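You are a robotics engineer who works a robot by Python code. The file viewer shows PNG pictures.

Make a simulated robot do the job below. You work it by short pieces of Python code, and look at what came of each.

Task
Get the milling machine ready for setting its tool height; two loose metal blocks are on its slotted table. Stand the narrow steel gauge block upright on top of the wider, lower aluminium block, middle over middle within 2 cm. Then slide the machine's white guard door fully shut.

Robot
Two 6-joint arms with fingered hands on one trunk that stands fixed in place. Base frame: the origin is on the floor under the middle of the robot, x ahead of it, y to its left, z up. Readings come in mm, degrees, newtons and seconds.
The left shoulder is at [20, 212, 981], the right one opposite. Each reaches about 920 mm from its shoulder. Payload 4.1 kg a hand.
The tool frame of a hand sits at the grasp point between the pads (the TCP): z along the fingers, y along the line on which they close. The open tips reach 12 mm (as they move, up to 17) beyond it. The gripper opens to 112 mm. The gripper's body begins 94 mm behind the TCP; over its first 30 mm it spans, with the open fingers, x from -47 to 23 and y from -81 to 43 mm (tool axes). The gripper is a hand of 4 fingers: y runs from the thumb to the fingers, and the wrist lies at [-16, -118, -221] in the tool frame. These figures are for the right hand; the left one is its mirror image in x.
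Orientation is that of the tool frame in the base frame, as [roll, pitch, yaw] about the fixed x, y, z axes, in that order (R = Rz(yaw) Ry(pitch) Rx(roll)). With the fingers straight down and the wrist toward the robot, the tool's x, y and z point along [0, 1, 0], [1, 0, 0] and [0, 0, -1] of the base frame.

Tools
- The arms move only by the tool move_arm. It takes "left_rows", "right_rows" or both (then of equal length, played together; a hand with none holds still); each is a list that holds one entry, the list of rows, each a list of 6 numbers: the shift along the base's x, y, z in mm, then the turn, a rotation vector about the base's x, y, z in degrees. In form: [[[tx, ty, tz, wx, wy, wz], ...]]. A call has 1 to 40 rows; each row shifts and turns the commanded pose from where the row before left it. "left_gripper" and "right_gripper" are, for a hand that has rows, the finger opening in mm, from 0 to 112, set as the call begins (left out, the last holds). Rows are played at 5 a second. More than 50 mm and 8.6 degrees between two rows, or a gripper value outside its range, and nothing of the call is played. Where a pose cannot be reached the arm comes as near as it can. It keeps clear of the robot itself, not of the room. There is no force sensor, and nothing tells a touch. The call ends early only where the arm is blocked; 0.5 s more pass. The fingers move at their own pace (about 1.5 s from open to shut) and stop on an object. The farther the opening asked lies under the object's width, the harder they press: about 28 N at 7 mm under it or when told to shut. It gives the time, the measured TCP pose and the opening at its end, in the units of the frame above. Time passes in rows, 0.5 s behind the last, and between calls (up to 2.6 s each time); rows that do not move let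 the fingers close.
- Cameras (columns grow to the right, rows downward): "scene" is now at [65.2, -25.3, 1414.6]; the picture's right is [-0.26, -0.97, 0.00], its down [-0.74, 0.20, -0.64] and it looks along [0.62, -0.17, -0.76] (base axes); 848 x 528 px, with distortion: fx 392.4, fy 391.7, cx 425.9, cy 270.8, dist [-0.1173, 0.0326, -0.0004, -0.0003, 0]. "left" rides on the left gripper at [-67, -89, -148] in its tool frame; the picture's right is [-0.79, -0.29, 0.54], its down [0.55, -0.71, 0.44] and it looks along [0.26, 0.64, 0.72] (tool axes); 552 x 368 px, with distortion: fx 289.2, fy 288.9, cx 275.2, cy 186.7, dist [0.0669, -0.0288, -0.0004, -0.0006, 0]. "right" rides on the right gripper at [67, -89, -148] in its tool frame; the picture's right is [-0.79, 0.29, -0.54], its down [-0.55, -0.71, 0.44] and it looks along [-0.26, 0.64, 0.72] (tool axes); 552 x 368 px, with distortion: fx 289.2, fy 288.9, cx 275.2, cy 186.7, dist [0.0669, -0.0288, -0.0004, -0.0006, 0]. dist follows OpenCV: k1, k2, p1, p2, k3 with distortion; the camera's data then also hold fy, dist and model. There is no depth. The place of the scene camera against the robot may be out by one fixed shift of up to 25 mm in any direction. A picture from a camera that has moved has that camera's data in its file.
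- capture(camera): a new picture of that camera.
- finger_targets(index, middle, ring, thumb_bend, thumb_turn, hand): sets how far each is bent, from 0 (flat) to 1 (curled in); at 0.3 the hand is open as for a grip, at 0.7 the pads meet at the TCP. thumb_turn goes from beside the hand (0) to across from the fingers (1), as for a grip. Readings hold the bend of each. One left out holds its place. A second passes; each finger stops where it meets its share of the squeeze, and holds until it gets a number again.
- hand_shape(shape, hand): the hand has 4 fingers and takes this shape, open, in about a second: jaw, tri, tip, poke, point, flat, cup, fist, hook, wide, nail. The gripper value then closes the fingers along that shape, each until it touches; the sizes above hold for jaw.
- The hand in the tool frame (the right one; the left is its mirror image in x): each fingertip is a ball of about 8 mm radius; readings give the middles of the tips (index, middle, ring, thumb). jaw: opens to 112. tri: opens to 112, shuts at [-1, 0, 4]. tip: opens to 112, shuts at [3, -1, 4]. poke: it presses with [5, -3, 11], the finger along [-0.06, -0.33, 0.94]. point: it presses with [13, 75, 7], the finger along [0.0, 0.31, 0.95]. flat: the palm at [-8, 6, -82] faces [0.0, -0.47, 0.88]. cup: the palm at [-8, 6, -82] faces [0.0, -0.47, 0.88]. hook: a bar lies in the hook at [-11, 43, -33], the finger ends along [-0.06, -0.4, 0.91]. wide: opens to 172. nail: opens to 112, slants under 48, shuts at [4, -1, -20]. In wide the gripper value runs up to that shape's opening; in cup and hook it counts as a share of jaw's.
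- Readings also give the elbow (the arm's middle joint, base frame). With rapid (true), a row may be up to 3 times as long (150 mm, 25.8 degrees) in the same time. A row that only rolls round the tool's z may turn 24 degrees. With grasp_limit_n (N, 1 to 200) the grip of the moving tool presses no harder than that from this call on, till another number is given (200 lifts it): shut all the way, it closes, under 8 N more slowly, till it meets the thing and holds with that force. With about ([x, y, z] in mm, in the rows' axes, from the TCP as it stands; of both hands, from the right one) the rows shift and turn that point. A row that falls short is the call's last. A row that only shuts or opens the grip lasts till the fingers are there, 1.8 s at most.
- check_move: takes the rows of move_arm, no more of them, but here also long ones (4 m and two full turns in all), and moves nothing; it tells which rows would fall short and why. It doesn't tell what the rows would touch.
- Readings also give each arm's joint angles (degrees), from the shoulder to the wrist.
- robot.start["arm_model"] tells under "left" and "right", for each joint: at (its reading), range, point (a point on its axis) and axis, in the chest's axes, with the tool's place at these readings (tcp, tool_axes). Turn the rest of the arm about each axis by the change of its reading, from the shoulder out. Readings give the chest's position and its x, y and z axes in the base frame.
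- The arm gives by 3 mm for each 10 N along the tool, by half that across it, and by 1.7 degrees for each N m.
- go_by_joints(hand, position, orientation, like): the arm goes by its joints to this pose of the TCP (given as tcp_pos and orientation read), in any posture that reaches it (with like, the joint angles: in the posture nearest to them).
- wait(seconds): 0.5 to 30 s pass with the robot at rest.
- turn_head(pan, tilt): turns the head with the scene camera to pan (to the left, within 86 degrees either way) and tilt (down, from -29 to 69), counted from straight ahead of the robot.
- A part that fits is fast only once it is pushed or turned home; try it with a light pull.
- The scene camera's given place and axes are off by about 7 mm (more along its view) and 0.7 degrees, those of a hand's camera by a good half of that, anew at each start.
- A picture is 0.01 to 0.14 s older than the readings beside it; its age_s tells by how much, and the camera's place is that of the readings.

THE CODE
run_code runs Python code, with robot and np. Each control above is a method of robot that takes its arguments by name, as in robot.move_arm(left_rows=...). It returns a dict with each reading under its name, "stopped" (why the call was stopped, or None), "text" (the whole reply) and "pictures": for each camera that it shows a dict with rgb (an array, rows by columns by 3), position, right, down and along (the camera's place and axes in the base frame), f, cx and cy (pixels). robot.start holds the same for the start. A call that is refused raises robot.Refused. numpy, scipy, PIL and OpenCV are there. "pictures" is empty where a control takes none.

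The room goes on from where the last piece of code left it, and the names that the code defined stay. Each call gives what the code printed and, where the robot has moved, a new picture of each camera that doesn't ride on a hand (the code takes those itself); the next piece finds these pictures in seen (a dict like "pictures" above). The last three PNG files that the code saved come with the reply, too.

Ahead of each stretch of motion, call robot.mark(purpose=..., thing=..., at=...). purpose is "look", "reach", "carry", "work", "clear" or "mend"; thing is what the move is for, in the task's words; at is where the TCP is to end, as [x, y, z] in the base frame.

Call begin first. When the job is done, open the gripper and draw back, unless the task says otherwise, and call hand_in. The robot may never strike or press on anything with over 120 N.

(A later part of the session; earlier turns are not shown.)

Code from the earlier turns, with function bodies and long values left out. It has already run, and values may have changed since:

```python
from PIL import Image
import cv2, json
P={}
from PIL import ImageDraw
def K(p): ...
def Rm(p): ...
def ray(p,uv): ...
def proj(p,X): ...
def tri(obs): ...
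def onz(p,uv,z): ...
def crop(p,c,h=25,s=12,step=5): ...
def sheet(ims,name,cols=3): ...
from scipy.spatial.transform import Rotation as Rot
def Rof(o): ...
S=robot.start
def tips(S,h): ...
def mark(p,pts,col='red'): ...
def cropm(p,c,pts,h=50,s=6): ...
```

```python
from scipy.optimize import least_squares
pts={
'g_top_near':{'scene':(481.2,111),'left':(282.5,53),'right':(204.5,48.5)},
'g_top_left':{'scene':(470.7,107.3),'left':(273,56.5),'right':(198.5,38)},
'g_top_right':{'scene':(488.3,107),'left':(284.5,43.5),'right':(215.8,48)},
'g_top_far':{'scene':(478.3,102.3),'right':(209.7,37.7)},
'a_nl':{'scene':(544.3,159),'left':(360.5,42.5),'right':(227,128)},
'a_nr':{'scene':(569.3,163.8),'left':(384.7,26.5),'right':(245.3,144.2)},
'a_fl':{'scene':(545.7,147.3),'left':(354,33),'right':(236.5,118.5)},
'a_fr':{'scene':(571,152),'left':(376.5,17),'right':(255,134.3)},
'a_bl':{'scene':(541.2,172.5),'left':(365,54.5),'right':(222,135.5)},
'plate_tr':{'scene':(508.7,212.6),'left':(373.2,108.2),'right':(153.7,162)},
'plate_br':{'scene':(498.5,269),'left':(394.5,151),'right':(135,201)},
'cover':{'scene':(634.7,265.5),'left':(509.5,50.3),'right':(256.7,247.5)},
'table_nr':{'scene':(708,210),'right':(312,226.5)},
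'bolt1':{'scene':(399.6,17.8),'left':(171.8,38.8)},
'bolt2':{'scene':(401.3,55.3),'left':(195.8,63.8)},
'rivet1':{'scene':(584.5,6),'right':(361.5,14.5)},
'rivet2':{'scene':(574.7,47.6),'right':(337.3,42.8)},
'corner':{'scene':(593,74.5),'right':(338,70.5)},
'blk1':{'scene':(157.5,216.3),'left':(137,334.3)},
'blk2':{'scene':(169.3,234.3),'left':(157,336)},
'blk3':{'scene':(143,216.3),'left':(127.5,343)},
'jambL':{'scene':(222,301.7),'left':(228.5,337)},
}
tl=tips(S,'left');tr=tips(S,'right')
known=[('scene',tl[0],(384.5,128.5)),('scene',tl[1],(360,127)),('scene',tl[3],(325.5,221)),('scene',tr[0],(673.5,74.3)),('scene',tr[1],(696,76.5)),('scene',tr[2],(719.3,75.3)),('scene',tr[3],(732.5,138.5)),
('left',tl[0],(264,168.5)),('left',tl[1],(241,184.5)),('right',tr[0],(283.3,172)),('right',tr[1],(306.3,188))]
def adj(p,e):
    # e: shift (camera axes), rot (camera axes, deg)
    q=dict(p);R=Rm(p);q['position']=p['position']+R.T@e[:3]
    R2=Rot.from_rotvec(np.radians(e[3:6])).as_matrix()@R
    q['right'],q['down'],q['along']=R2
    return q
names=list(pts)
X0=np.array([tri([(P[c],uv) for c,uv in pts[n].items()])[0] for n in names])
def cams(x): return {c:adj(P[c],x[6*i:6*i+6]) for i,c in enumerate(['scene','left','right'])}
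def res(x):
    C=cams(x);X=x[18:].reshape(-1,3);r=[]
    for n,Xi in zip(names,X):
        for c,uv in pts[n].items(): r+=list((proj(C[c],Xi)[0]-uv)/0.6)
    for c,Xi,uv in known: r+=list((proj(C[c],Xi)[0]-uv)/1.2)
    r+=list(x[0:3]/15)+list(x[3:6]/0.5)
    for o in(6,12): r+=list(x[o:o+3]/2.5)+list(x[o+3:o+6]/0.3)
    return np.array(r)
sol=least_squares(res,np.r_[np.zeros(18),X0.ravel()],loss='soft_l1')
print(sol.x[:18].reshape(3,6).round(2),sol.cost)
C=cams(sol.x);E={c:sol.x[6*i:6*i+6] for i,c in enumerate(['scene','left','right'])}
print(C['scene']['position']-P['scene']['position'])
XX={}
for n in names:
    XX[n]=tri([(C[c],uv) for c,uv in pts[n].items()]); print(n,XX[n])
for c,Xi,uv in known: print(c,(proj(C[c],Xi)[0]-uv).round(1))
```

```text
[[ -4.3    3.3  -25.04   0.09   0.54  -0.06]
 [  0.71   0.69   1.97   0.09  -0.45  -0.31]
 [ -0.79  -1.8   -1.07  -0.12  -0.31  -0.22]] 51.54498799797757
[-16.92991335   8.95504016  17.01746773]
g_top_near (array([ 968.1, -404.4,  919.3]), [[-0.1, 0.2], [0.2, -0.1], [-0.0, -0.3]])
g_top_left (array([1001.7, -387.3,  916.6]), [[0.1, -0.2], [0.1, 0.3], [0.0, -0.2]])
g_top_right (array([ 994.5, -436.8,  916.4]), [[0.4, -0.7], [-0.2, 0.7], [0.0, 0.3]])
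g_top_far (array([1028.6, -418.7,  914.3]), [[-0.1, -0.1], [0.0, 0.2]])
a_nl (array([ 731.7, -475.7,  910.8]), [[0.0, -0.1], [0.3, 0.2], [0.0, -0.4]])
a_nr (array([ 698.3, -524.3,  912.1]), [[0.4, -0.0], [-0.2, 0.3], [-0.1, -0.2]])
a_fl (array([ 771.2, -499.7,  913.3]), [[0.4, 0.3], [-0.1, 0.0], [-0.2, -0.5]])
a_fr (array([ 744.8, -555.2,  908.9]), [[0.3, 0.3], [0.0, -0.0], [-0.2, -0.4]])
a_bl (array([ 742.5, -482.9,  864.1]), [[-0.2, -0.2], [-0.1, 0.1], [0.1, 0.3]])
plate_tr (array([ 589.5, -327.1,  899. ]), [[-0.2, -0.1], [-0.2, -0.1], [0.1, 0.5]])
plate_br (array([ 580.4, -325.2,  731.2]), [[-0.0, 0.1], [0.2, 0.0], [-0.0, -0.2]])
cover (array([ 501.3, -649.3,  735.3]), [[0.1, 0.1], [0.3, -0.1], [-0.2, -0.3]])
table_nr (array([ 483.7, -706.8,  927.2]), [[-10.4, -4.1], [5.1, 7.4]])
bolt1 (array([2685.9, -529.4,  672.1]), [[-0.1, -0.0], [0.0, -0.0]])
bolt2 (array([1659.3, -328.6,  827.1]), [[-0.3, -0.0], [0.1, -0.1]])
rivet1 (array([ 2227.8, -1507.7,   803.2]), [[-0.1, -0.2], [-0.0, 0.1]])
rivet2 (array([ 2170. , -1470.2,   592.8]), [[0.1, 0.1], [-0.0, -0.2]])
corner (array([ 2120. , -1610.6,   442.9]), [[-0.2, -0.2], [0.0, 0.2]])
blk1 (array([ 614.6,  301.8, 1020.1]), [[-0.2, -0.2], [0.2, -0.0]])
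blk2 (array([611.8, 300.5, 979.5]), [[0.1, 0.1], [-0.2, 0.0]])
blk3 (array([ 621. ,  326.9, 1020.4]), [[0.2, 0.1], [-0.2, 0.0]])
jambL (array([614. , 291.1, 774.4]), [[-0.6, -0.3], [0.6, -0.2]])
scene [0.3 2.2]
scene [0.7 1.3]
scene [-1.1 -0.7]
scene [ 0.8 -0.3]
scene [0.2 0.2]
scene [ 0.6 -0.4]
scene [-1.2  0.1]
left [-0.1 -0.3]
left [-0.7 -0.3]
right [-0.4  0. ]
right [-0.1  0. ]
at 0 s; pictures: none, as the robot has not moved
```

```python
def big(p,name,s=3,step=20,pts=None):
    im=Image.fromarray(p['rgb']);W,H=im.size;im=im.resize((W*s,H*s),Image.BICUBIC);d=ImageDraw.Draw(im)
    for x in range(0,W,step): d.line([((x+.5)*s,0),((x+.5)*s,6)],fill='red'); d.text(((x+.5)*s-8,8),str(x),fill='red')
    for y in range(0,H,step): d.line([(0,(y+.5)*s),(6,(y+.5)*s)],fill='red'); d.text((8,(y+.5)*s-5),str(y),fill='red')
    if pts is not None:
        for u,v in pts:
            x=(u+.5)*s;y=(v+.5)*s; d.ellipse([x-2,y-2,x+2,y+2],fill='lime')
    im.save(name); return im
def lines(p,minlen=40):
    g=cv2.cvtColor(p['rgb'],cv2.COLOR_RGB2GRAY)
    u=cv2.undistort(g,K(p),np.array(p['dist'],float))
    L=cv2.createLineSegmentDetector().detect(u)[0].reshape(-1,4)
    L=L[np.hypot(L[:,0]-L[:,2],L[:,1]-L[:,3])>minlen]
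    Ki=np.linalg.inv(K(p))
    a=np.c_[L[:,:2],np.ones(len(L))]@Ki.T;b=np.c_[L[:,2:],np.ones(len(L))]@Ki.T
    n=np.cross(a,b);n/=np.linalg.norm(n,axis=1)[:,None]
    return L,n,u
for c in P:
    L,n,u=lines(P[c]); nw=n@Rm(C[c]); ln=np.hypot(L[:,0]-L[:,2],L[:,1]-L[:,3])
    print(c)
    for l,w,k in zip(L,nw,ln):
        yaw=np.degrees(np.arctan2(w[1],w[0]))%180
        if k>60: print('  ',l.round(0),round(k),'yaw if horizontal',round((yaw+90)%180-90,2),'vert dev',round(np.degrees(w[2]),2))
```

```text
[164. 319. 302. 318.] 138 yaw if horizontal -13.97 vert dev -31.62
   [596.  65. 521.  66.] 75 yaw if horizontal -14.52 vert dev 52.95
   [182. 252.  98. 133.] 145 yaw if horizontal -62.12 vert dev -0.32
   [519.  66. 428.  66.] 91 yaw if horizontal -15.74 vert dev 52.99
   [203. 130. 277. 130.] 74 yaw if horizontal -15.73 vert dev -49.48
   [371. 402. 223. 401.] 147 yaw if horizontal -15.17 vert dev 21.03
   [643. 405. 569. 404.] 74 yaw if horizontal -16.07 vert dev 21.19
   [756. 211. 717. 163.] 62 yaw if horizontal 75.5 vert dev 44.63
   [298. 271. 236. 271.] 62 yaw if horizontal -14.87 vert dev 36.9
   [ 97. 133.  60.  73.] 71 yaw if horizontal -63.47 vert dev -3.57
   [136. 289.  55. 203.] 119 yaw if horizontal -53.98 vert dev -0.28
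   [606. 317. 669. 318.] 64 yaw if horizontal -15.11 vert dev -31.49
   [222. 400.   1. 397.] 221 yaw if horizontal -15.57 vert dev 20.88
   [112.   0. 141.  56.] 63 yaw if horizontal -70.16 vert dev -0.16
   [272. 107. 206. 108.] 66 yaw if horizontal -14.5 vert dev 51.0
   [259.  65. 191.  66.] 69 yaw if horizontal -14.7 vert dev 53.08
left
   [ 10.   8.   9. 359.] 351 yaw if horizontal -86.28 vert dev 50.71
   [173.   5.  12.   7.] 161 yaw if horizontal 89.77 vert dev 43.66
   [541.   6. 174.   3.] 366 yaw if horizontal 88.92 vert dev 42.99
   [542. 361. 542.   7.] 354 yaw if horizontal 25.38 vert dev 5.69
   [203. 363. 263. 364.] 60 yaw if horizontal -44.02 vert dev 0.7
   [264. 364. 541. 361.] 276 yaw if horizontal -43.35 vert dev 0.32
   [ 12. 361.  92. 361.] 80 yaw if horizontal -44.12 vert dev 0.27
   [371. 110. 237. 228.] 179 yaw if horizontal -15.36 vert dev 38.06
   [501.  55. 392. 147.] 143 yaw if horizontal -15.37 vert dev 31.87
   [ 79.  76. 136.  12.] 85 yaw if horizontal -16.34 vert dev -56.51
   [207. 321.  82. 305.] 127 yaw if horizontal -52.33 vert dev -0.0
   [101. 105.  12. 133.] 94 yaw if horizontal -64.22 vert dev 46.93
   [ 82. 305.  37. 358.] 70 yaw if horizontal -4.18 vert dev 48.28
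   [132.  11. 199.  79.] 96 yaw if horizontal 80.0 vert dev 1.47
   [325. 340. 541. 178.] 269 yaw if horizontal -15.3 vert dev -14.38
   [113. 262. 207. 320.] 111 yaw if horizontal -68.12 vert dev 14.67
   [ 12. 251. 110. 174.] 124 yaw if horizontal -29.35 vert dev -50.79
   [264. 156. 377.  52.] 154 yaw if horizontal -15.51 vert dev -43.1
   [329. 350. 541. 193.] 264 yaw if horizontal -15.17 vert dev -12.73
   [231. 126. 358.   6.] 174 yaw if horizontal -15.73 vert dev -48.16
   [539.  48. 450. 122.] 116 yaw if horizontal -15.03 vert dev 29.08
   [ 11.  58.  88. 107.] 92 yaw if horizontal -83.11 vert dev 0.23
   [246. 140. 353.  40.] 146 yaw if horizontal -15.59 vert dev -46.0
   [268. 191. 370. 103.] 135 yaw if horizontal -16.29 vert dev -39.04
   [370. 105. 480.   6.] 148 yaw if horizontal -14.85 vert dev -38.64
   [287.  49. 331.   6.] 62 yaw if horizontal -15.98 vert dev -49.8
   [540. 218. 340. 362.] 246 yaw if horizontal -15.29 vert dev 10.28
   [433.   7. 267. 157.] 224 yaw if horizontal -15.48 vert dev 42.69
   [362.   6. 230. 131.] 182 yaw if horizontal -15.52 vert dev 47.88
   [358. 344. 465. 266.] 132 yaw if horizontal -15.15 vert dev -10.87
   [462. 264. 353. 345.] 136 yaw if horizontal -14.99 vert dev 11.32
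   [288. 303. 541. 104.] 322 yaw if horizontal -15.52 vert dev -22.9
   [410. 154. 264. 275.] 190 yaw if horizontal -15.35 vert dev 29.27
   [354.  43. 248. 142.] 145 yaw if horizontal -15.52 vert dev 45.67
   [541. 113. 295. 309.] 314 yaw if horizontal -15.03 vert dev 21.53
   [334.   7. 287.  52.] 65 yaw if horizontal -15.55 vert dev 49.55
   [255. 265. 391. 150.] 178 yaw if horizontal -15.15 vert dev -31.66
   [468.   9. 416.  55.] 69 yaw if horizontal -15.07 vert dev 39.46
   [208. 331.  76. 317.] 133 yaw if horizontal -50.41 vert dev -0.1
   [128. 343.  56. 339.] 73 yaw if horizontal -47.2 vert dev -0.47
   [ 88.  76. 136.  22.] 73 yaw if horizontal -16.89 vert dev -56.35
   [388. 129. 483.  48.] 125 yaw if horizontal -15.42 vert dev -34.37
right
   [ 10.   8.  10. 359.] 351 yaw if horizontal -73.71 vert dev 5.06
   [468.   5. 147.   4.] 321 yaw if horizontal 42.98 vert dev 43.35
   [542. 361. 542.   7.] 354 yaw if horizontal 36.56 vert dev 50.66
   [281. 364. 541. 361.] 260 yaw if horizontal -3.97 vert dev 0.43
   [ 11. 360. 226. 364.] 215 yaw if horizontal -5.13 vert dev -0.27
   [258. 248. 140. 196.] 128 yaw if horizontal -15.73 vert dev 25.88
   [155. 162.  11.  93.] 160 yaw if horizontal -15.64 vert dev 31.6
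   [541.   6. 468.   6.] 72 yaw if horizontal 42.73 vert dev 43.37
   [434. 266. 383. 300.] 62 yaw if horizontal 20.44 vert dev -16.22
   [148.   5.  53.   7.] 95 yaw if horizontal 44.2 vert dev 42.83
   [336.  74. 247.   5.] 112 yaw if horizontal -15.61 vert dev 52.05
   [540. 145. 464. 119.] 81 yaw if horizontal 13.88 vert dev 47.42
   [ 13.  29. 272. 172.] 297 yaw if horizontal -15.55 vert dev -38.55
   [429.  98. 487.  56.] 72 yaw if horizontal 39.28 vert dev 0.27
   [464. 312. 314. 333.] 151 yaw if horizontal 3.57 vert dev -0.67
   [465. 115. 539.  69.] 87 yaw if horizontal 33.5 vert dev -0.11
   [ 12. 275. 228. 338.] 226 yaw if horizontal -15.66 vert dev -8.98
   [110. 314. 199. 339.] 93 yaw if horizontal -15.58 vert dev -7.53
   [ 54.  11. 235. 119.] 211 yaw if horizontal -15.51 vert dev -42.45
   [473.   8. 399.  71.] 98 yaw if horizontal 46.22 vert dev -0.1
   [ 13. 288. 109. 314.] 100 yaw if horizontal -15.33 vert dev -7.54
   [105.   7. 309. 137.] 242 yaw if horizontal -15.66 vert dev -45.36
   [ 12.  80. 310. 229.] 334 yaw if horizontal -15.74 vert dev -33.09
   [494. 350. 452. 295.] 69 yaw if horizontal -49.77 vert dev 48.98
   [400.  66. 468.   8.] 89 yaw if horizontal 46.72 vert dev -0.21
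   [228.  60. 328. 128.] 121 yaw if horizontal -16.03 vert dev -47.6
   [486.  58. 540.  20.] 66 yaw if horizontal 39.07 vert dev -0.49
   [365. 306. 425. 266.] 72 yaw if horizontal 20.78 vert dev 15.37
   [276. 178. 213. 144.] 72 yaw if horizontal -15.43 vert dev 37.97
   [287.  82. 235.  45.] 65 yaw if horizontal -15.74 vert dev 49.08
   [149.   7. 199.  41.] 61 yaw if horizontal -15.46 vert dev -47.59
   [212. 143.  53.  56.] 182 yaw if horizontal -15.67 vert dev 38.01
   [305. 139.  99.   7.] 245 yaw if horizontal -15.83 vert dev 45.01
   [198.  44. 142.   7.] 68 yaw if horizontal -15.5 vert dev 47.3
   [158. 332.  81. 311.] 80 yaw if horizontal -15.17 vert dev 6.88
   [231. 120.  65.  22.] 193 yaw if horizontal -15.76 vert dev 42.02
   [240. 261.  11. 167.] 247 yaw if horizontal -15.85 vert dev 22.48
   [325. 130. 214.  55.] 134 yaw if horizontal -15.92 vert dev 47.29
   [539.  64. 469. 108.] 82 yaw if horizontal 34.12 vert dev -0.11
   [471. 103. 540.  60.] 81 yaw if horizontal 34.53 vert dev -0.11
   [ 11. 223. 240. 303.] 243 yaw if horizontal -15.72 vert dev -15.42
   [540.  53. 448. 113.] 110 yaw if horizontal 35.37 vert dev -0.31
   [ 11. 145. 137. 197.] 136 yaw if horizontal -14.49 vert dev -25.56
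   [228. 305. 124. 270.] 110 yaw if horizontal -15.39 vert dev 14.24
   [224. 180. 116. 126.] 122 yaw if horizontal -15.44 vert dev 33.86
   [182. 345.  13. 299.] 175 yaw if horizontal -15.76 vert dev 6.12
   [ 30. 247. 128. 279.] 104 yaw if horizontal -15.51 vert dev -13.12
   [451. 103. 540.  44.] 107 yaw if horizontal 36.34 vert dev 0.01
   [502.   8. 409.  82.] 118 yaw if horizontal 43.57 vert dev -0.13
   [106. 121.  13.  74.] 104 yaw if horizontal -15.3 vert dev 33.89
   [424.   6. 375.  53.] 67 yaw if horizontal 51.37 vert dev 0.09
   [127.  88.  13.  25.] 130 yaw if horizontal -15.03 vert dev 39.04
   [151. 181. 270. 235.] 131 yaw if horizontal -15.68 vert dev -28.79
   [431. 179. 539. 267.] 139 yaw if horizontal -21.73 vert dev -50.73
   [409.  76. 492.   8.] 107 yaw if horizontal 44.32 vert dev -0.2
   [200. 129. 147.  99.] 61 yaw if horizontal -15.31 vert dev 38.99
   [125.  50.  60.  11.] 76 yaw if horizontal -14.76 vert dev 42.88
   [124. 271.  11. 233.] 119 yaw if horizontal -15.35 vert dev 14.17
   [370.  52. 416.   7.] 65 yaw if horizontal 51.91 vert dev -0.98
at 0 s; pictures: none, as the robot has not moved
```

```python
def lines2(p,minlen=50):
    g=cv2.cvtColor(p['rgb'],cv2.COLOR_RGB2GRAY)
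    L=cv2.createLineSegmentDetector().detect(g)[0].reshape(-1,4).astype(float)
    ln=np.hypot(L[:,0]-L[:,2],L[:,1]-L[:,3]);L=L[ln>minlen];ln=ln[ln>minlen]
    un=lambda A: np.c_[cv2.undistortPointsIter(A.reshape(-1,1,2).copy(),K(p),np.array(p['dist'],float),None,None,(3,100,1e-9)).reshape(-1,2),np.ones(len(A))]
    n=np.cross(un(L[:,:2]),un(L[:,2:]));n/=np.linalg.norm(n,axis=1)[:,None]
    return L,n,ln
def mdirs(yaw):
    a=np.radians(yaw); return np.array([[np.cos(a),np.sin(a),0],[-np.sin(a),np.cos(a),0],[0,0,1]])
LS={}
for c in P:
    L,n,ln=lines2(P[c]); nw=n@Rm(C[c]); D=np.abs(nw@mdirs(-15.45).T); k=D.argmin(1); ok=(D.min(1)<np.radians(0.8))&(np.sort(D,1)[:,1]>0.05)
    LS[c]=(n[ok],k[ok],ln[ok]); print(c,np.bincount(k[ok]))
pts.pop('table_nr',None);names=list(pts)
X0=np.array([XX[n][0] for n in names])
def res2(x):
    r=list(res(x[:-1]));Cc=cams(x);D=mdirs(x[-1])
    for c,(n,k,ln) in LS.items():
        r+=list(np.degrees(((n@Rm(Cc[c]))*D[k]).sum(1))/(0.25*(100/ln)**.7))
    return np.array(r)
sol=least_squares(res2,np.r_[sol.x[:18],X0.ravel(),-15.45],loss='soft_l1')
print(sol.x[:18].reshape(3,6).round(2),sol.cost,sol.x[-1])
C=cams(sol.x);E={c:sol.x[6*i:6*i+6] for i,c in enumerate(['scene','left','right'])};YAW=sol.x[-1]
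MD=mdirs(YAW)
for n in names:
    XX[n]=tri([(C[c],uv) for c,uv in pts[n].items()]); print(n,XX[n],(MD@XX[n][0]).round())
```

```text
scene [12 84 22]
left [ 0 34  6]
right [ 0 32 13]
[[-4.810e+00  5.450e+00 -2.396e+01 -2.000e-01  4.500e-01 -2.000e-02]
 [ 1.900e-01  8.100e-01  1.780e+00 -4.000e-02 -5.100e-01 -2.300e-01]
 [-8.200e-01 -9.800e-01 -9.400e-01 -3.200e-01 -2.600e-01 -2.000e-02]] 70.6577885221216 -15.32033308735806
g_top_near (array([ 952. , -398.2,  931.6]), [[-0.2, 0.3], [0.1, -0.2], [-0.0, -0.4]]) [1023. -133.  932.]
g_top_left (array([ 984.4, -381.3,  929.2]), [[0.1, 0.0], [0.1, 0.2], [-0.0, -0.3]]) [1050. -108.  929.]
g_top_right (array([ 977. , -429.6,  929.3]), [[0.4, -0.5], [-0.2, 0.5], [-0.0, 0.2]]) [1056. -156.  929.]
g_top_far (array([1008.3, -411.3,  928.7]), [[-0.0, -0.0], [-0.0, 0.0]]) [1081. -130.  929.]
a_nl (array([ 724. , -470.5,  920. ]), [[-0.1, -0.0], [0.3, 0.1], [0.0, -0.3]]) [ 823. -262.  920.]
a_nr (array([ 691.4, -518.6,  921. ]), [[0.3, -0.0], [-0.2, 0.2], [-0.1, -0.0]]) [ 804. -317.  921.]
a_fl (array([ 762.1, -493.5,  923.3]), [[0.3, 0.4], [-0.1, -0.1], [-0.2, -0.4]]) [ 865. -275.  923.]
a_fr (array([ 736.2, -548.2,  919. ]), [[0.1, 0.3], [-0.0, -0.2], [-0.1, -0.2]]) [ 855. -334.  919.]
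a_bl (array([ 734.4, -477.5,  874.3]), [[-0.3, -0.2], [-0.1, -0.0], [0.1, 0.4]]) [ 834. -266.  874.]
plate_tr (array([ 585.9, -325.4,  905.1]), [[-0.2, -0.1], [-0.2, -0.1], [0.1, 0.4]]) [ 651. -159.  905.]
plate_br (array([ 576.8, -323.7,  739.6]), [[0.1, 0.1], [0.2, -0.0], [-0.1, -0.3]]) [ 642. -160.  740.]
cover (array([ 499.3, -644.8,  743.6]), [[0.1, 0.1], [-0.2, -0.1], [-0.1, 0.1]]) [ 652. -490.  744.]
bolt1 (array([1546.8, -309.2, 1005.8]), [[-0.0, -0.0], [-0.0, -0.0]]) [1574.  110. 1006.]
bolt2 (array([1426.4, -284.9,  919.9]), [[-0.2, -0.0], [0.0, -0.1]]) [1451.  102.  920.]
rivet1 (array([ 1980. , -1339.4,   885.4]), [[-0.1, -0.1], [-0.0, 0.1]]) [2264. -769.  885.]
rivet2 (array([ 1966.2, -1330.9,   685.3]), [[0.0, 0.0], [0.0, -0.0]]) [2248. -764.  685.]
corner (array([ 1924.7, -1459.3,   549.6]), [[-0.4, -0.5], [0.1, 0.5]]) [2242. -899.  550.]
blk1 (array([ 614. ,  300. , 1020.9]), [[-0.2, -0.2], [0.2, -0.0]]) [ 513.  452. 1021.]
blk2 (array([610.7, 298.2, 980.9]), [[0.2, 0.1], [-0.2, 0.0]]) [510. 449. 981.]
blk3 (array([ 620.3,  325. , 1021.2]), [[0.2, 0.1], [-0.2, 0.0]]) [ 512.  477. 1021.]
jambL (array([611. , 286.6, 779.9]), [[-0.6, -0.3], [0.5, -0.2]]) [514. 438. 780.]
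at 0 s; pictures: none, as the robot has not moved
```

```python
AM=S['arm_model'];CH=np.array(S['chest position'])
def fk(h,q,full=False):
    m=AM[h];R=np.eye(3);t=np.zeros(3);pp=[]
    for i in range(7):
        p=np.array(m['point'][i]);a=np.array(m['axis'][i]);pp.append(R@p+t+CH)
        if np.linalg.norm(a)<.5: continue
        Ri=Rot.from_rotvec(a/np.linalg.norm(a)*np.radians(q[i]-m['at'][i])).as_matrix()
        t=R@(p-Ri@p)+t;R=R@Ri
    X=R@np.array(m['tcp'])+t+CH;Rt=R@np.array(m['tool_axes']).T
    return (X,Rt,np.array(pp)) if full else (X,Rt)
print(fk('right',AM['right']['at']),Rof(S['right_orientation']))
from scipy.optimize import minimize
sh=np.array([20,-211.9,0])+CH
bnd=[tuple(r) for r in AM['right']['range']]
for G in [np.array([980,-405,900.])]:
    best=None
    for k in range(20):
        q0=[np.random.uniform(*b) for b in bnd]
        o=minimize(lambda q:np.linalg.norm(fk('right',q)[0]-G),q0,bounds=bnd)
        X,R=fk('right',o.x)
        if k<12: print(round(o.fun,1),o.x.round(),X.round(),np.linalg.norm(X-sh).round(),'z',R[:,2].round(2),'y',R[:,1].round(2))
print(onz(C['scene'],(479.3,127.3),874),onz(C['scene'],(479.3,127.3),880))
```

```text
(array([ 305.5, -348.4, 1276.3]), array([[ 4.051e-01,  9.143e-01,  0.000e+00],
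       [ 9.143e-01, -4.051e-01,  2.000e-04],
       [ 2.000e-04, -1.000e-04, -1.000e+00]])) [[ 4.06736024e-01  9.13545458e-01  7.09889001e-04]
 [ 9.13544066e-01 -4.06736643e-01  1.59443680e-03]
 [ 1.74532837e-03 -1.22298005e-16 -9.99998477e-01]]
362.9 [-129.  -84.    0.    2.   57.  -80. -113.] [ 663. -582.  889.] 748.0 z [0.72 0.65 0.24] y [ 0.38 -0.07 -0.92]
65.9 [ 12.  85.   0.  17. -90.   9. 172.] [ 916. -392.  905.] 917.0 z [ 0.93  0.34 -0.16] y [ 0.28 -0.9  -0.32]
65.9 [ 12.  85.   0.  17. -90.   9. 172.] [ 916. -392.  905.] 917.0 z [ 0.93  0.34 -0.16] y [ 0.28 -0.9  -0.32]
73.5 [ 18.  85.   0.   9. 164.  -4. -47.] [ 908. -391.  906.] 910.0 z [0.96 0.18 0.23] y [ 0.29 -0.65 -0.7 ]
73.5 [ 18.  85.   0.   9. 164.  -4. -47.] [ 908. -391.  906.] 910.0 z [0.96 0.18 0.23] y [ 0.29 -0.65 -0.7 ]
61.9 [  12.   85.    0.   20.  -90.   -0. -113.] [ 919. -393.  905.] 921.0 z [ 0.95 -0.08  0.31] y [ 0.31 -0.06 -0.95]
61.9 [  12.   85.    0.   20.  -90.   -0. -113.] [ 919. -393.  905.] 921.0 z [ 0.95 -0.08  0.31] y [ 0.31 -0.07 -0.95]
73.5 [ 18.  85.   0.   9. 164.  -4. -47.] [ 908. -391.  906.] 910.0 z [0.96 0.18 0.23] y [ 0.29 -0.65 -0.7 ]
644.8 [ 129.  -84.    0.    2. -103.  -95.  172.] [ 587.   51. 1133.] 644.0 z [ 0.11 -0.98 -0.19] y [0.98 0.08 0.18]
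61.9 [  12.   85.    0.   20.  -90.   -0. -113.] [ 919. -393.  905.] 921.0 z [ 0.95 -0.08  0.31] y [ 0.31 -0.06 -0.95]
61.9 [  12.   85.    0.   21.  -90.   -0. -113.] [ 919. -393.  905.] 921.0 z [ 0.95 -0.08  0.31] y [ 0.31 -0.07 -0.95]
61.9 [  12.   85.    0.   20.  -90.   -0. -113.] [ 919. -393.  905.] 921.0 z [ 0.95 -0.08  0.31] y [ 0.31 -0.06 -0.95]
[ 970.6 -405.5  874. ] [ 960.6 -401.3  880. ]
at 0 s; pictures: none, as the robot has not moved
```

```python
from scipy.spatial.transform import Slerp
def rows_to(p0,R0,p1,R1,n=None,ms=45,ma=8):
    dp=np.array(p1,float)-p0; w=np.degrees(Rot.from_matrix(R1@R0.T).as_rotvec())
    if n is None: n=int(max(1,np.ceil(np.linalg.norm(dp)/ms),np.ceil(np.linalg.norm(w)/ma)))
    return [list(np.r_[dp,w]/n)]*n
p0=np.array(S['right_tcp_pos']);R0=Rof(S['right_orientation'])
def shake(az,pitch=0,roll=0):
    # tool z at azimuth az, pitched down; x up
    R=np.array([[0,0,1],[0,-1,0],[1,0,0.]])
    return Rot.from_euler('ZYX',[az,pitch,roll],degrees=True).as_matrix()@R
for tgt,R1 in [([980,-405,920],shake(15,10)),([900,-390,930],shake(15,10)),([980,-405,920],R0)]:
    r=robot.check_move(right_rows=[rows_to(p0,R0,tgt,R1)]); print(r['text']);print()
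```

```text
right hand would fall short: row 10, 11, 12, 13, 14, 15, 16, 17 (row 10: joint 6 at its end (1 is at the shoulder); short by 21.0 mm and 3.0 degrees; no clear posture reaches the last pose from here)
right fingertips at the last pose, as now bent (base frame): [[1001.0, -464.0, 932.0], [998.0, -466.0, 910.0], [990.0, -468.0, 888.0], [965.0, -342.0, 921.0]]

right hand would fall short: row 9, 10, 11, 12, 13, 14, 15, 16 (row 9: joint 6 at its end (1 is at the shoulder); short by 11.0 mm and 2.0 degrees; another posture of the arm reaches the last pose)
right fingertips at the last pose, as now bent (base frame): [[922.0, -449.0, 942.0], [918.0, -451.0, 920.0], [911.0, -453.0, 898.0], [885.0, -328.0, 930.0]]

right hand would fall short: row 11, 12, 13, 14, 15, 16, 17 (row 11: the arm is stretched; short by 35.0 mm and 0.0 degrees; no clear posture reaches the last pose from here)
right fingertips at the last pose, as now bent (base frame): [[1042.0, -419.0, 917.0], [1033.0, -441.0, 917.0], [1024.0, -462.0, 921.0], [921.0, -379.0, 919.0]]
at 0 s; pictures: scene
```

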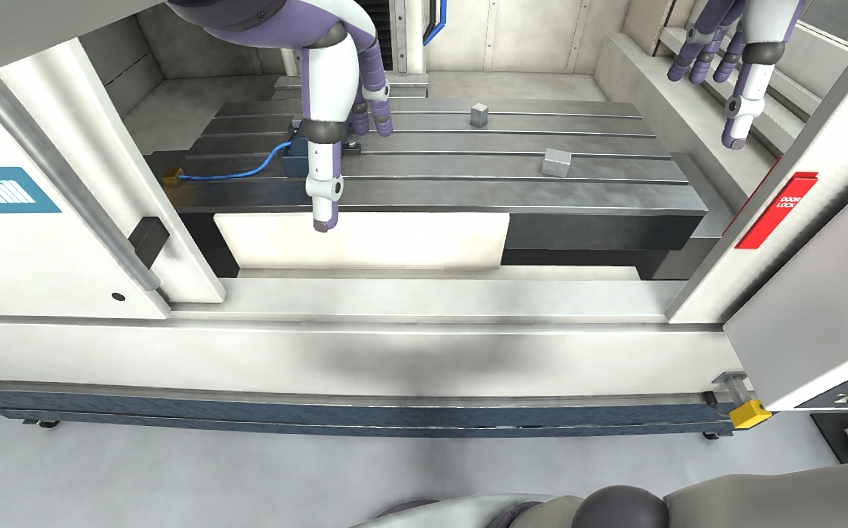

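```python
idx={n:i for i,n in enumerate(names)}
def res3(x):
    r=list(res2(x));X=x[18:-1].reshape(-1,3)@mdirs(x[-1]).T;g=lambda n:X[idx[n]]
    for a,b in [('bolt1','bolt2'),('rivet1','rivet2'),('blk1','blk2')]: r+=list((g(a)-g(b))[:2]/1.)
    r+=[(g('blk1')-g('blk3'))[0],(g('blk1')-g('blk3'))[2],(g('plate_tr')-g('plate_br'))[1]]
    for grp in (['g_top_near','g_top_left','g_top_right','g_top_far'],['a_nl','a_nr','a_fl','a_fr']):
        z=np.array([g(n)[2] for n in grp]);r+=list((z-z.mean())/.3)
    r+=list((g('a_nl')-g('a_bl'))[:2]/1.5)
    return np.array(r)
sol=least_squares(res3,sol.x,loss='soft_l1',x_scale='jac')
print(sol.x[:18].reshape(3,6).round(2),sol.cost,sol.x[-1])
C=cams(sol.x);E={c:sol.x[6*i:6*i+6] for i,c in enumerate(['scene','left','right'])};YAW=sol.x[-1]
MD=mdirs(YAW);X=sol.x[18:-1].reshape(-1,3)
cov=np.linalg.inv(sol.jac.T@sol.jac);sd=np.sqrt(np.diag(cov))
for n in names: print(n,X[idx[n]].round(),(MD@X[idx[n]]).round(),sd[18+3*idx[n]:21+3*idx[n]].round())
print(sd[:18].reshape(3,6).round(2))
```

```text
[[-4.800e+00  5.460e+00 -2.392e+01 -2.100e-01  4.500e-01 -2.000e-02]
 [ 1.500e-01  7.700e-01  1.790e+00 -3.000e-02 -5.100e-01 -2.300e-01]
 [-7.700e-01 -9.700e-01 -1.080e+00 -3.200e-01 -2.500e-01 -2.000e-02]] 73.02150696318265 -15.318771047705608
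g_top_near [ 954. -399.  930.] [1026. -133.  930.] [9. 4. 5.]
g_top_left [ 983. -381.  930.] [1048. -108.  930.] [9. 4. 5.]
g_top_right [ 976. -429.  930.] [1054. -156.  930.] [9. 4. 5.]
g_top_far [1006. -411.  930.] [1079. -130.  930.] [9. 4. 5.]
a_nl [ 725. -471.  920.] [ 823. -263.  920.] [5. 4. 5.]
a_nr [ 693. -520.  920.] [ 806. -318.  920.] [5. 4. 5.]
a_fl [ 766. -496.  920.] [ 870. -276.  920.] [6. 4. 5.]
a_fr [ 736. -548.  920.] [ 854. -334.  920.] [6. 4. 5.]
a_bl [ 725. -471.  883.] [ 824. -263.  883.] [6. 4. 5.]
plate_tr [ 586. -326.  905.] [ 651. -159.  905.] [4. 2. 5.]
plate_br [ 576. -323.  741.] [ 641. -159.  741.] [5. 3. 7.]
cover [ 499. -644.  744.] [ 651. -490.  744.] [4. 6. 8.]
bolt1 [1427. -286. 1040.] [1452.  102. 1040.] [169.  34.  48.]
bolt2 [1427. -286.  919.] [1452.  102.  919.] [169.  34.  64.]
rivet1 [ 1966. -1330.   889.] [2248. -764.  889.] [89. 59. 25.]
rivet2 [ 1966. -1330.   685.] [2248. -764.  685.] [89. 59. 35.]
corner [ 1925. -1460.   549.] [2242. -900.  549.] [106.  79.  51.]
blk1 [ 613.  299. 1022.] [ 512.  451. 1022.] [6. 5. 5.]
blk2 [613. 299. 979.] [512. 451. 979.] [6. 5. 6.]
blk3 [ 620.  325. 1022.] [ 512.  477. 1022.] [6. 5. 5.]
jambL [610. 286. 781.] [512. 436. 781.] [ 9.  6. 11.]
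[[1.32 0.93 1.17 0.06 0.13 0.13]
 [0.87 0.82 1.52 0.13 0.11 0.13]
 [0.85 0.79 2.15 0.13 0.14 0.13]]
at 0 s; pictures: none, as the robot has not moved
```

```python
cs=C['scene']
def M(X): return (MD@np.array(X,float)).round(1)
for nm,uv in [('back',(520,98.5)),('s1 far',(520,112.5)),('s1 near',(520,114.7)),('s2 far',(520,130.5)),('s2 near',(520,133.5)),('s3 far',(520,152)),('s3 near',(520,156)),('s4 far',(520,177)),('s4 near',(520,181.5)),('front',(520,206))]:
    print(nm,M(onz(cs,uv,881)))
print('jambR',M(onz(cs,(668,323),781)),M(onz(cs,(666,315),781)),M(onz(cs,(724,324),781)),'panel',M(onz(cs,(166,318),781)),'sill',M(onz(cs,(450,279),781)),M(onz(cs,(450,314),781)))
print('shoulder',M(sh),'wrists',M(fk('right',S['right_joint angles'],True)[2][5]))
def ik(h,X,R,q0):
    free=[0,1,3,4,5,6];q0=np.array(q0,float)
    def f(v):
        q=q0.copy();q[free]=v;x,r=fk(h,q)
        return np.r_[x-X,200*Rot.from_matrix(r@R.T).as_rotvec(),0.002*(v-q0[free])]
    o=least_squares(f,q0[free]);q=q0.copy();q[free]=o.x
    return q,np.linalg.norm(o.fun[:3]),np.degrees(np.linalg.norm(o.fun[3:6])/200)
def sim(h,p,R,q,rows,show=True):
    p=np.array(p,float);out=[]
    for i,r in enumerate(rows):
        p=p+r[:3];R=Rot.from_rotvec(np.radians(r[3:])).as_matrix()@R
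        q,e,ea=ik(h,p,R,q);pp=fk(h,q,True)[2];out.append((p,R,q))
        if show: print(i,p.round(),q.round(),round(e,1),round(ea,1),'elbow',pp[3].round(),'wrist',pp[5].round())
    return out
AZ=np.degrees(np.arctan2(-405-sh[1],980-sh[0]));print(AZ)
def palm(az,pitch,roll=0):
    # tool z 'pitch' below level, thumb below/near; roll about the wrist-to-finger line (thumb side up)
    R=np.array([[0,0,1],[1,0,0],[0,1,0.]]) # x left,y up,z fwd
    R=Rot.from_euler('ZY',[az,pitch],degrees=True).as_matrix()@R
    ax=R@np.array([0,0.75,0.66]);ax/=np.linalg.norm(ax)
    return Rot.from_rotvec(ax*np.radians(roll)).as_matrix()@R
def rad(r,v,z,az=None):
    a=np.radians(AZ if az is None else az);return np.array([sh[0]+r*np.cos(a)-v*np.sin(a),sh[1]+r*np.sin(a)+v*np.cos(a),z])
R1=palm(AZ,60,20);p1=rad(800,10,1000);print(p1,R1.round(2))
rows=rows_to(p0,R0,p1,R1)
o=sim('right',p0,R0,S['right_joint angles'],rows)
```

```text
back [1209.8 -273.   881. ]
s1 far [1119.5 -258.7  881. ]
s1 near [1106.3 -256.6  881. ]
s2 far [1017.1 -242.6  881. ]
s2 near [1001.3 -240.2  881. ]
s3 far [ 910.9 -226.1  881. ]
s3 near [ 892.8 -223.3  881. ]
s4 far [ 804.9 -209.8  881. ]
s4 near [ 787.5 -207.2  881. ]
front [ 700.3 -194.   881. ]
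jambR [ 465.  -482.9  781. ] [ 484.5 -486.1  781. ] [ 460.9 -605.6  781. ] panel [468.2 544.8 781. ] sill [577.9 -43.5 781. ] [488.2 -41.1 781. ]
shoulder [  74.6 -199.3  980.4] wrists [ 267.4 -254.2 1497.6]
-11.364973833557048
[ 805.58403939 -359.74251554 1000.        ] [[ 0.25  0.8   0.55]
 [ 0.91 -0.39  0.15]
 [ 0.34  0.46 -0.82]]
0 [ 345. -350. 1255.] [-30. -14.   0.  94. -46.  81.  47.] 0.0 0.0 elbow [ -29. -365. 1318.] wrist [ 220. -320. 1471.]
1 [ 383. -350. 1234.] [-24. -12.   0.  98. -46.  71.  48.] 0.0 0.0 elbow [ -20. -356. 1324.] wrist [ 248. -324. 1444.]
2 [ 421. -351. 1212.] [-19.  -9.   0. 100. -47.  61.  49.] 0.0 0.0 elbow [  -4. -347. 1328.] wrist [ 277. -327. 1417.]
3 [ 460. -352. 1191.] [-14.  -6.   0. 102. -48.  51.  51.] 0.0 0.0 elbow [  16. -341. 1332.] wrist [ 306. -331. 1389.]
4 [ 498. -353. 1170.] [-10.  -2.   0. 104. -51.  42.  55.] 0.0 0.0 elbow [  41. -336. 1332.] wrist [ 336. -335. 1361.]
5 [ 537. -354. 1149.] [ -6.   2.   0. 105. -56.  34.  60.] 0.0 0.0 elbow [  69. -334. 1330.] wrist [ 366. -338. 1332.]
6 [ 575. -355. 1127.] [ -2.   7.   0. 105. -64.  26.  68.] 0.0 0.0 elbow [ 100. -334. 1325.] wrist [ 396. -342. 1303.]
7 [ 614. -355. 1106.] [  2.  12.   0. 104. -77.  19.  80.] 0.0 0.0 elbow [ 132. -337. 1314.] wrist [ 427. -345. 1274.]
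8 [ 652. -356. 1085.] [  6.  17.   0. 101. -96.  14.  97.] 0.0 0.0 elbow [ 165. -344. 1299.] wrist [ 458. -349. 1244.]
9 [ 690. -357. 1064.] [  10.   24.    0.   96. -118.   10.  118.] 0.0 0.0 elbow [ 199. -353. 1277.] wrist [ 489. -352. 1214.]
10 [ 729. -358. 1042.] [  13.   30.    0.   88. -139.    7.  138.] 0.0 0.0 elbow [ 233. -361. 1249.] wrist [ 521. -356. 1184.]
11 [ 767. -359. 1021.] [  15.   38.    0.   76. -159.    4.  158.] 0.0 0.0 elbow [ 267. -366. 1215.] wrist [ 553. -359. 1153.]
12 [ 806. -360. 1000.] [  15.   46.    0.   62. -177.   -0.  177.] 0.6 0.7 elbow [ 301. -364. 1174.] wrist [ 586. -359. 1123.]
at 0 s; pictures: none, as the robot has not moved
```

```python
Wt=np.array([-16,-118,-221.])
x,R_,pp=fk('right',AM['right']['at'],True);print('wrist in tool',R_.T@(pp[5]-x))
# longest shoulder-wrist distance
for q4 in [10,15,20,25,30,35,40,45]:
    q=np.array([12,80,0,q4,0,0,0.]);print(q4,round(np.linalg.norm(fk('right',q,True)[2][5]-sh),1),end='; ')
print()
def pose_line(tip_t,tip_w,pitch,yaw,roll):
    # wrist->tip line pitched down / yawed left from the radial; roll 0 = palm down, 90 = handshake
    a=tip_t-Wt;a=a/np.linalg.norm(a);l=np.array([1,0,0.]);l=l-a*(a@l);l/=np.linalg.norm(l);u=np.cross(a,l)
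    B=np.c_[a,l,u]
    R=Rot.from_euler('ZYX',[AZ+yaw,pitch,roll],degrees=True).as_matrix()@B.T
    return tip_w-R@tip_t,R
tip=np.array([-11,110,-22.])
for roll in [0,20,45,90]:
  for pitch,yaw in [(8,0),(12,0),(8,5),(8,-5),(12,-8),(12,8)]:
    p,R=pose_line(tip,rad(960,0,938),pitch,yaw,roll)
    q,e,ea=ik('right',p,R,[12,70,0,35,-70,15,70+roll*-1])
    print(roll,pitch,yaw,q.round(),round(e,1),round(ea,1),(p+R@Wt).round())
```

```text
wrist in tool [ -16.56359 -118.23055 -221.39346]
10 659.9; 15 660.0; 20 658.9; 25 656.6; 30 653.1; 35 648.3; 40 642.3; 45 635.2; 
0 8 0 [  15.   74.    0.   35. -146.    5.  127.] 0.0 0.0 [ 667. -342.  980.]
0 12 0 [  12.   72.    0.   40. -115.    8.   97.] 0.0 0.0 [ 670. -343. 1001.]
0 8 5 [  18.   83.    0.   10. -163.  -14.  142.] 0.0 0.0 [ 663. -368.  980.]
0 8 -5 [  12.   74.    0.   38. -132.   14.  115.] 0.0 0.0 [ 673. -317.  980.]
0 12 -8 [   8.   75.    0.   36. -104.   19.   90.] 0.0 0.0 [ 681. -303. 1001.]
0 12 8 [ 14.  72.   0.  39. -93.  -1.  71.] 0.7 0.3 [ 665. -384. 1001.]
20 8 0 [  6.  87.   0.   5. -30.  16.  31.] 0.0 0.0 [ 667. -342.  980.]
20 12 0 [  16.   79.    0.   13. -180.  -17.  180.] 2.4 0.5 [ 670. -343. 1001.]
20 8 5 [  8.  75.   0.  28. -24.   4.  25.] 0.0 0.0 [ 663. -368.  980.]
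20 8 -5 [  5.  89.   0.   5. -53.  16.  56.] 0.0 0.0 [ 673. -317.  980.]
20 12 -8 [   8.   75.    0.   36. -105.   15.  111.] 0.0 0.0 [ 681. -303. 1001.]
20 12 8 [  16.   72.    0.   36. -116.   -8.  113.] 0.9 0.3 [ 665. -384. 1001.]
45 8 0 [  5.  85.   0.   6. -14.  14.  41.] 0.0 0.0 [ 667. -342.  980.]
45 12 0 [  5.  79.   0.  18. -23.  13.  50.] 0.0 0.0 [ 670. -343. 1001.]
45 8 5 [ 7. 80.  0. 10. 10. 16. 16.] 1.8 0.4 [ 663. -368.  980.]
45 8 -5 [  5.  88.   0.   6. -44.  13.  71.] 0.0 0.0 [ 673. -317.  980.]
45 12 -8 [  4.  84.   0.  15. -60.  15.  90.] 0.0 0.0 [ 681. -303. 1001.]
45 12 8 [ 8. 78.  0. 10. 10. 22. 15.] 5.7 1.3 [ 665. -384. 1001.]
90 8 0 [ 5. 81.  0.  8. 17. 10. 55.] 1.3 0.2 [ 667. -342.  980.]
90 12 0 [ 4. 79.  0. 12.  2. 10. 70.] 2.9 0.6 [ 670. -343. 1001.]
90 8 5 [ 8. 80.  0.  5. 34. 18. 37.] 3.4 0.6 [ 663. -368.  980.]
90 8 -5 [  5.  88.   0.   6. -42.   4. 114.] 0.0 0.0 [ 673. -317.  980.]
90 12 -8 [  6.  85.   0.  13. -77.   6. 150.] 0.0 0.0 [ 681. -303. 1001.]
90 12 8 [ 8. 78.  0.  6. 29. 23. 43.] 7.3 1.4 [ 665. -384. 1001.]
at 0 s; pictures: none, as the robot has not moved
```

```python
FREE=[0,1,3,4,5,6]
def jac(h,q):
    x,R=fk(h,q);J=[]
    for i in FREE:
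        q2=np.array(q,float);q2[i]+=0.01;x2,R2=fk(h,q2)
        J.append(np.r_[(x2-x)/300,Rot.from_matrix(R2@R.T).as_rotvec()]/np.radians(0.01))
    return np.array(J).T
def cond(h,q):
    J=jac(h,q);return np.sign(np.linalg.det(J))*np.linalg.svd(J)[1][-1]
print('start',cond('right',S['right_joint angles']))
m=AM['right'];a5=np.array(m['axis'][4]);d=np.array(m['point'][5])-m['point'][4];print('wrist off axis5',np.linalg.norm(d-a5*(a5@d)),d@np.array(m['axis'][5]))
for q5 in range(-160,161,20):
    D=[(np.linalg.norm(fk('right',[12,80,0,q4,q5,0,0],True)[2][5]-sh),q4) for q4 in range(2,50)]
    print(q5,np.round(max(D),1),end=' | ')
print()
for q5 in range(-160,161,20):
    def f(v):
        x,R=fk('right',[12,80,0,v[0],q5,v[1],v[2]]);return -np.linalg.norm(x+R@tip-sh)
    o=min([minimize(f,[20,0,s],bounds=[(2,147),(-115,115),(-172,172)]) for s in(-120,0,120)],key=lambda o:o.fun)
    q=[12,80,0,o.x[0],q5,o.x[1],o.x[2]];x,R=fk('right',q)
    print(q5,round(-o.fun,1),o.x.round(),'x',R[:,0].round(2),'z',R[:,2].round(2))
```

```text
start 0.33696289925035067
wrist off axis5 62.605203148812365 -62.60851999999995
-160 [663.3  17. ] | -140 [666.8  21. ] | -120 [669.8  23. ] | -100 [671.5  25. ] | -80 [671.5  25. ] | -60 [669.8  23. ] | -40 [666.8  21. ] | -20 [663.3  17. ] | 0 [660.2  13. ] | 20 [657.9   9. ] | 40 [656.6   5. ] | 60 [656.2   2. ] | 80 [656.   2.] | 100 [656.   2.] | 120 [656.2   2. ] | 140 [656.6   5. ] | 160 [657.9   9. ] | 
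-160 966.4 [17. 17. 52.] x [ 0.05  0.01 -1.  ] z [ 0.55 -0.84  0.02]
-140 969.9 [20.  9. 95.] x [ 0.17  0.88 -0.44] z [ 0.6  -0.45 -0.66]
-120 972.3 [21.  6. 95.] x [ 0.21  0.97 -0.11] z [ 0.6  -0.21 -0.77]
-100 973.4 [21.  2. 95.] x [0.23 0.94 0.25] z [ 0.64  0.05 -0.77]
-80 973.4 [21. -2. 95.] x [0.21 0.79 0.57] z [ 0.69  0.29 -0.66]
-60 972.3 [21. -6. 95.] x [0.18 0.55 0.82] z [ 0.76  0.45 -0.47]
-40 969.9 [20. -9. 95.] x [0.11 0.24 0.96] z [ 0.83  0.52 -0.23]
-20 966.4 [17. -1. 52.] x [0.23 0.58 0.78] z [ 0.79  0.36 -0.5 ]
0 963.3 [13.  3. 32.] x [0.23 0.58 0.78] z [ 0.79  0.35 -0.5 ]
20 961.0 [ 9.  7. 24.] x [0.18 0.42 0.89] z [ 0.82  0.44 -0.37]
40 959.7 [ 5.  9. 23.] x [0.08 0.11 0.99] z [ 0.84  0.53 -0.12]
60 959.3 [ 2. 10. 27.] x [-0.04 -0.28  0.96] z [0.83 0.52 0.19]
80 959.1 [ 2. 11. 27.] x [-0.11 -0.58  0.81] z [0.79 0.45 0.42]
100 959.1 [ 2. 11. 27.] x [-0.15 -0.81  0.56] z [0.73 0.29 0.61]
120 959.3 [ 2. 12. 27.] x [-0.16 -0.96  0.24] z [0.67 0.07 0.74]
140 959.7 [ 5. 13. 23.] x [-0.13 -0.99 -0.04] z [ 0.63 -0.12  0.77]
160 961.0 [ 9. 16. 24.] x [-0.1  -0.92 -0.39] z [ 0.59 -0.37  0.72]
at 0 s; pictures: none, as the robot has not moved
```

```python
def sim(h,p,R,q,rows,show=True,every=1):
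    p=np.array(p,float);out=[]
    for i,r in enumerate(rows):
        p=p+r[:3];R=Rot.from_rotvec(np.radians(r[3:])).as_matrix()@R
        q,e,ea=ik(h,p,R,q);pp=fk(h,q,True)[2];out.append((p,R,q))
        if show and (i%every==0 or i==len(rows)-1): print(i,p.round(),q.round(),round(e,1),round(ea,1),'c',round(cond(h,q),3),'elbow',pp[3].round(),'wrist',pp[5].round())
    return out
for R1,p1 in [(palm(AZ-12,62,10),rad(800,10,1000)),(palm(AZ-15,55,15),rad(810,10,1005))]:
    rows=rows_to(p0,R0,p1,R1)
    o=sim('right',p0,R0,S['right_joint angles'],rows,every=2)
    print(robot.check_move(right_rows=[rows])['text'])
    pc=dict(P['right']);Rc=Rm(P['right'])@R0;tc=R0.T@(P['right']['position']-p0)
    pc['position']=p1+R1@tc;pc['right'],pc['down'],pc['along']=Rc@R1.T
    print(pc['position'].round(),proj(pc,[[980,-405,905],[730,-510,900]]).round())
```

```text
0 [ 345. -350. 1255.] [-31. -14.   0.  95. -47.  82.  48.] 0.0 0.0 c 0.342 elbow [ -27. -365. 1319.] wrist [ 221. -315. 1471.]
2 [ 421. -351. 1212.] [-20.  -8.   0. 101. -50.  63.  52.] 0.0 0.0 c 0.316 elbow [   2. -346. 1329.] wrist [ 282. -314. 1418.]
4 [ 498. -353. 1170.] [-12.  -1.   0. 104. -58.  48.  61.] 0.0 0.0 c 0.257 elbow [  49. -334. 1333.] wrist [ 344. -312. 1364.]
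6 [ 575. -355. 1127.] [ -6.   8.   0. 104. -72.  35.  75.] 0.0 0.0 c 0.192 elbow [ 110. -328. 1324.] wrist [ 406. -311. 1309.]
8 [ 652. -356. 1085.] [  0.  19.   0. 100. -92.  28.  94.] 0.0 0.0 c 0.154 elbow [ 177. -328. 1299.] wrist [ 470. -309. 1252.]
10 [ 729. -358. 1042.] [   4.   32.    0.   90. -109.   25.  110.] 0.0 0.0 c 0.146 elbow [ 245. -329. 1255.] wrist [ 535. -307. 1194.]
12 [ 806. -360. 1000.] [   6.   46.    0.   73. -117.   24.  117.] 0.0 0.0 c 0.137 elbow [ 309. -322. 1189.] wrist [ 601. -306. 1136.]
every row is in reach
right fingertips at the last pose, as now bent (base frame): [[861.0, -377.0, 1028.0], [851.0, -398.0, 1025.0], [840.0, -418.0, 1025.0], [757.0, -330.0, 970.0]]
[ 694. -250. 1097.] [[217. 204.]
 [397. 413.]]
0 [ 345. -350. 1255.] [-31. -14.   0.  95. -48.  82.  49.] 0.0 0.0 c 0.342 elbow [ -28. -366. 1318.] wrist [ 220. -315. 1470.]
2 [ 424. -352. 1213.] [-20.  -9.   0. 102. -52.  62.  55.] 0.0 0.0 c 0.313 elbow [  -3. -348. 1328.] wrist [ 278. -313. 1415.]
4 [ 502. -354. 1172.] [-12.  -2.   0. 107. -63.  45.  67.] 0.0 0.0 c 0.246 elbow [  43. -335. 1333.] wrist [ 338. -310. 1357.]
6 [ 580. -356. 1130.] [ -4.   8.   0. 108. -84.  33.  89.] 0.0 0.0 c 0.18 elbow [ 104. -331. 1325.] wrist [ 400. -307. 1298.]
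8 [ 659. -358. 1088.] [   3.   19.    0.  103. -110.   28.  114.] 0.0 0.0 c 0.163 elbow [ 174. -335. 1298.] wrist [ 463. -304. 1237.]
10 [ 737. -360. 1047.] [   6.   32.    0.   92. -128.   28.  132.] 0.0 0.0 c 0.182 elbow [ 245. -337. 1251.] wrist [ 529. -300. 1175.]
12 [ 815. -362. 1005.] [   8.   47.    0.   75. -136.   29.  140.] 0.0 0.0 c 0.191 elbow [ 312. -329. 1182.] wrist [ 597. -297. 1111.]
every row is in reach
right fingertips at the last pose, as now bent (base frame): [[865.0, -384.0, 1041.0], [855.0, -404.0, 1036.0], [842.0, -423.0, 1033.0], [775.0, -329.0, 969.0]]
[ 698. -246. 1088.] [[205. 232.]
 [423. 424.]]
at 0 s; pictures: scene
```

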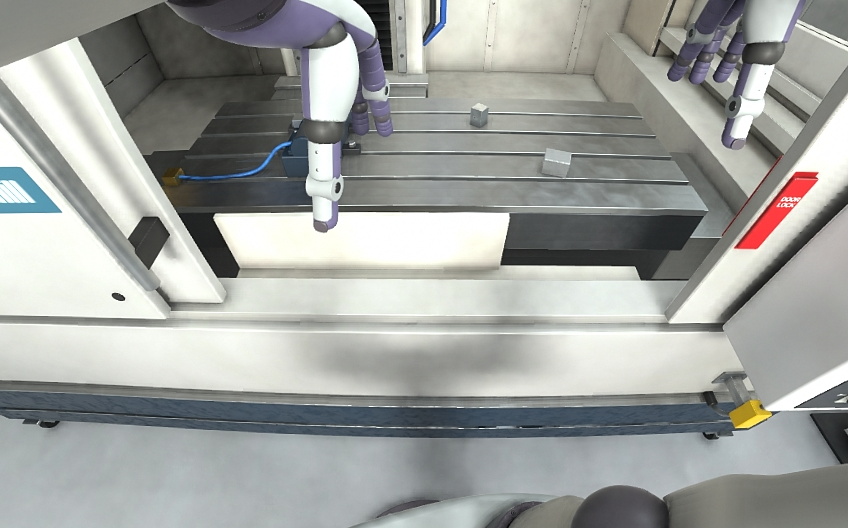

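```python
CMD={h:[np.array(S[h+'_tcp_pos'],float),Rof(S[h+'_orientation'])] for h in('left','right')}
LAST=S
def path_rows(h,wps,ms=44,ma=7.5,ease=True,n=None,start=None):
    # smooth rows through waypoints [(p,R),...]
    st=CMD[h] if start is None else start
    Ps=[np.array(st[0],float)]+[np.array(w[0],float) for w in wps];Rs=[st[1]]+[w[1] for w in wps]
    seg=[max(np.linalg.norm(Ps[i+1]-Ps[i])/ms,np.degrees(Rot.from_matrix(Rs[i+1]@Rs[i].T).magnitude())/ma,1e-6) for i in range(len(wps))]
    T=np.r_[0,np.cumsum(seg)];L=T[-1]
    if n is None: n=int(np.ceil(L+(1.5 if ease and L>1.5 else 0)))
    n=max(n,1);w=np.ones(n)
    if ease and n>=4: w[0]=.55;w[-1]=.35;w[-2]=.75
    s=np.r_[0,np.cumsum(w)]/w.sum()*L;s[-1]=L;s=np.clip(s,0,L)
    sl=Slerp(T,Rot.from_matrix(np.array(Rs)));PP=np.array([np.interp(s,T,np.array(Ps)[:,k]) for k in range(3)]).T;RR=sl(s)
    return [[float(v) for v in np.r_[PP[i+1]-PP[i],np.degrees((RR[i+1]*RR[i].inv()).as_rotvec())]] for i in range(n)]
def apply(h,rows):
    p,R=CMD[h]
    for r in rows: p=p+np.array(r[:3]);R=Rot.from_rotvec(np.radians(r[3:])).as_matrix()@R
    CMD[h]=[p,R]
def report(r,hs=('right',)):
    print('t',r['time_s'],'stopped',r['stopped'])
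    for h in hs:
        R=Rof(r[h+'_orientation'])
        print(h,r[h+'_tcp_pos'],r[h+'_orientation'],'err',(np.array(r[h+'_tcp_pos'])-CMD[h][0]).round(1),np.degrees(Rot.from_matrix(R@CMD[h][1].T).as_rotvec()).round(1),'gap',r[h+'_finger_gap'],'bend',r[h+'_bend'],'q',r[h+'_joint angles'])
        print('  tips tool',r[h+'_fingertips'],'\n  tips base',tips(r,h).round(1).tolist())
def go(h,rows,**kw):
    global LAST
    r=robot.move_arm(**{h+'_rows':[rows]},**kw);apply(h,rows);LAST=r;report(r,(h,))
    if r['stopped']: print(r['text'])
    return r
SHOTS=[]
def shot(*cs):
    out={c:robot.capture(camera=c)['pictures'][c] for c in cs};SHOTS.append((out,LAST));return out
R1,p1=palm(AZ-12,62,10),rad(800,10,1000)
robot.mark(purpose='reach',thing='steel gauge block',at=[float(v) for v in p1.round()])
r=go('right',path_rows('right',[(p1,R1)]))
P1=shot('scene','right','left')
big(P1['right'],'r.png');big(P1['left'],'l.png',2)
```

```text
t 3.5 stopped None
right [805.7, -359.5, 998.3] [152.4, -9.3, 64.2] err [ 0.1  0.2 -1.7] [-0.3  0.4 -0.1] gap 111.8 bend [0.3, 0.3, 0.3, 0.3, 0.97] q [6.1, 45.7, 0.0, 73.3, -116.5, 24.0, 116.2]
  tips tool [[12.2, 62.8, 3.7], [-11.3, 64.1, 4.3], [-33.7, 64.2, -0.2], [0.0, -63.2, 2.3]] 
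  tips base [[860.8, -377.4, 1025.7], [852.0, -398.9, 1022.0], [840.3, -418.5, 1022.4], [758.4, -331.0, 967.4]]
at 4 s; pictures: scene, r.png, l.png
```

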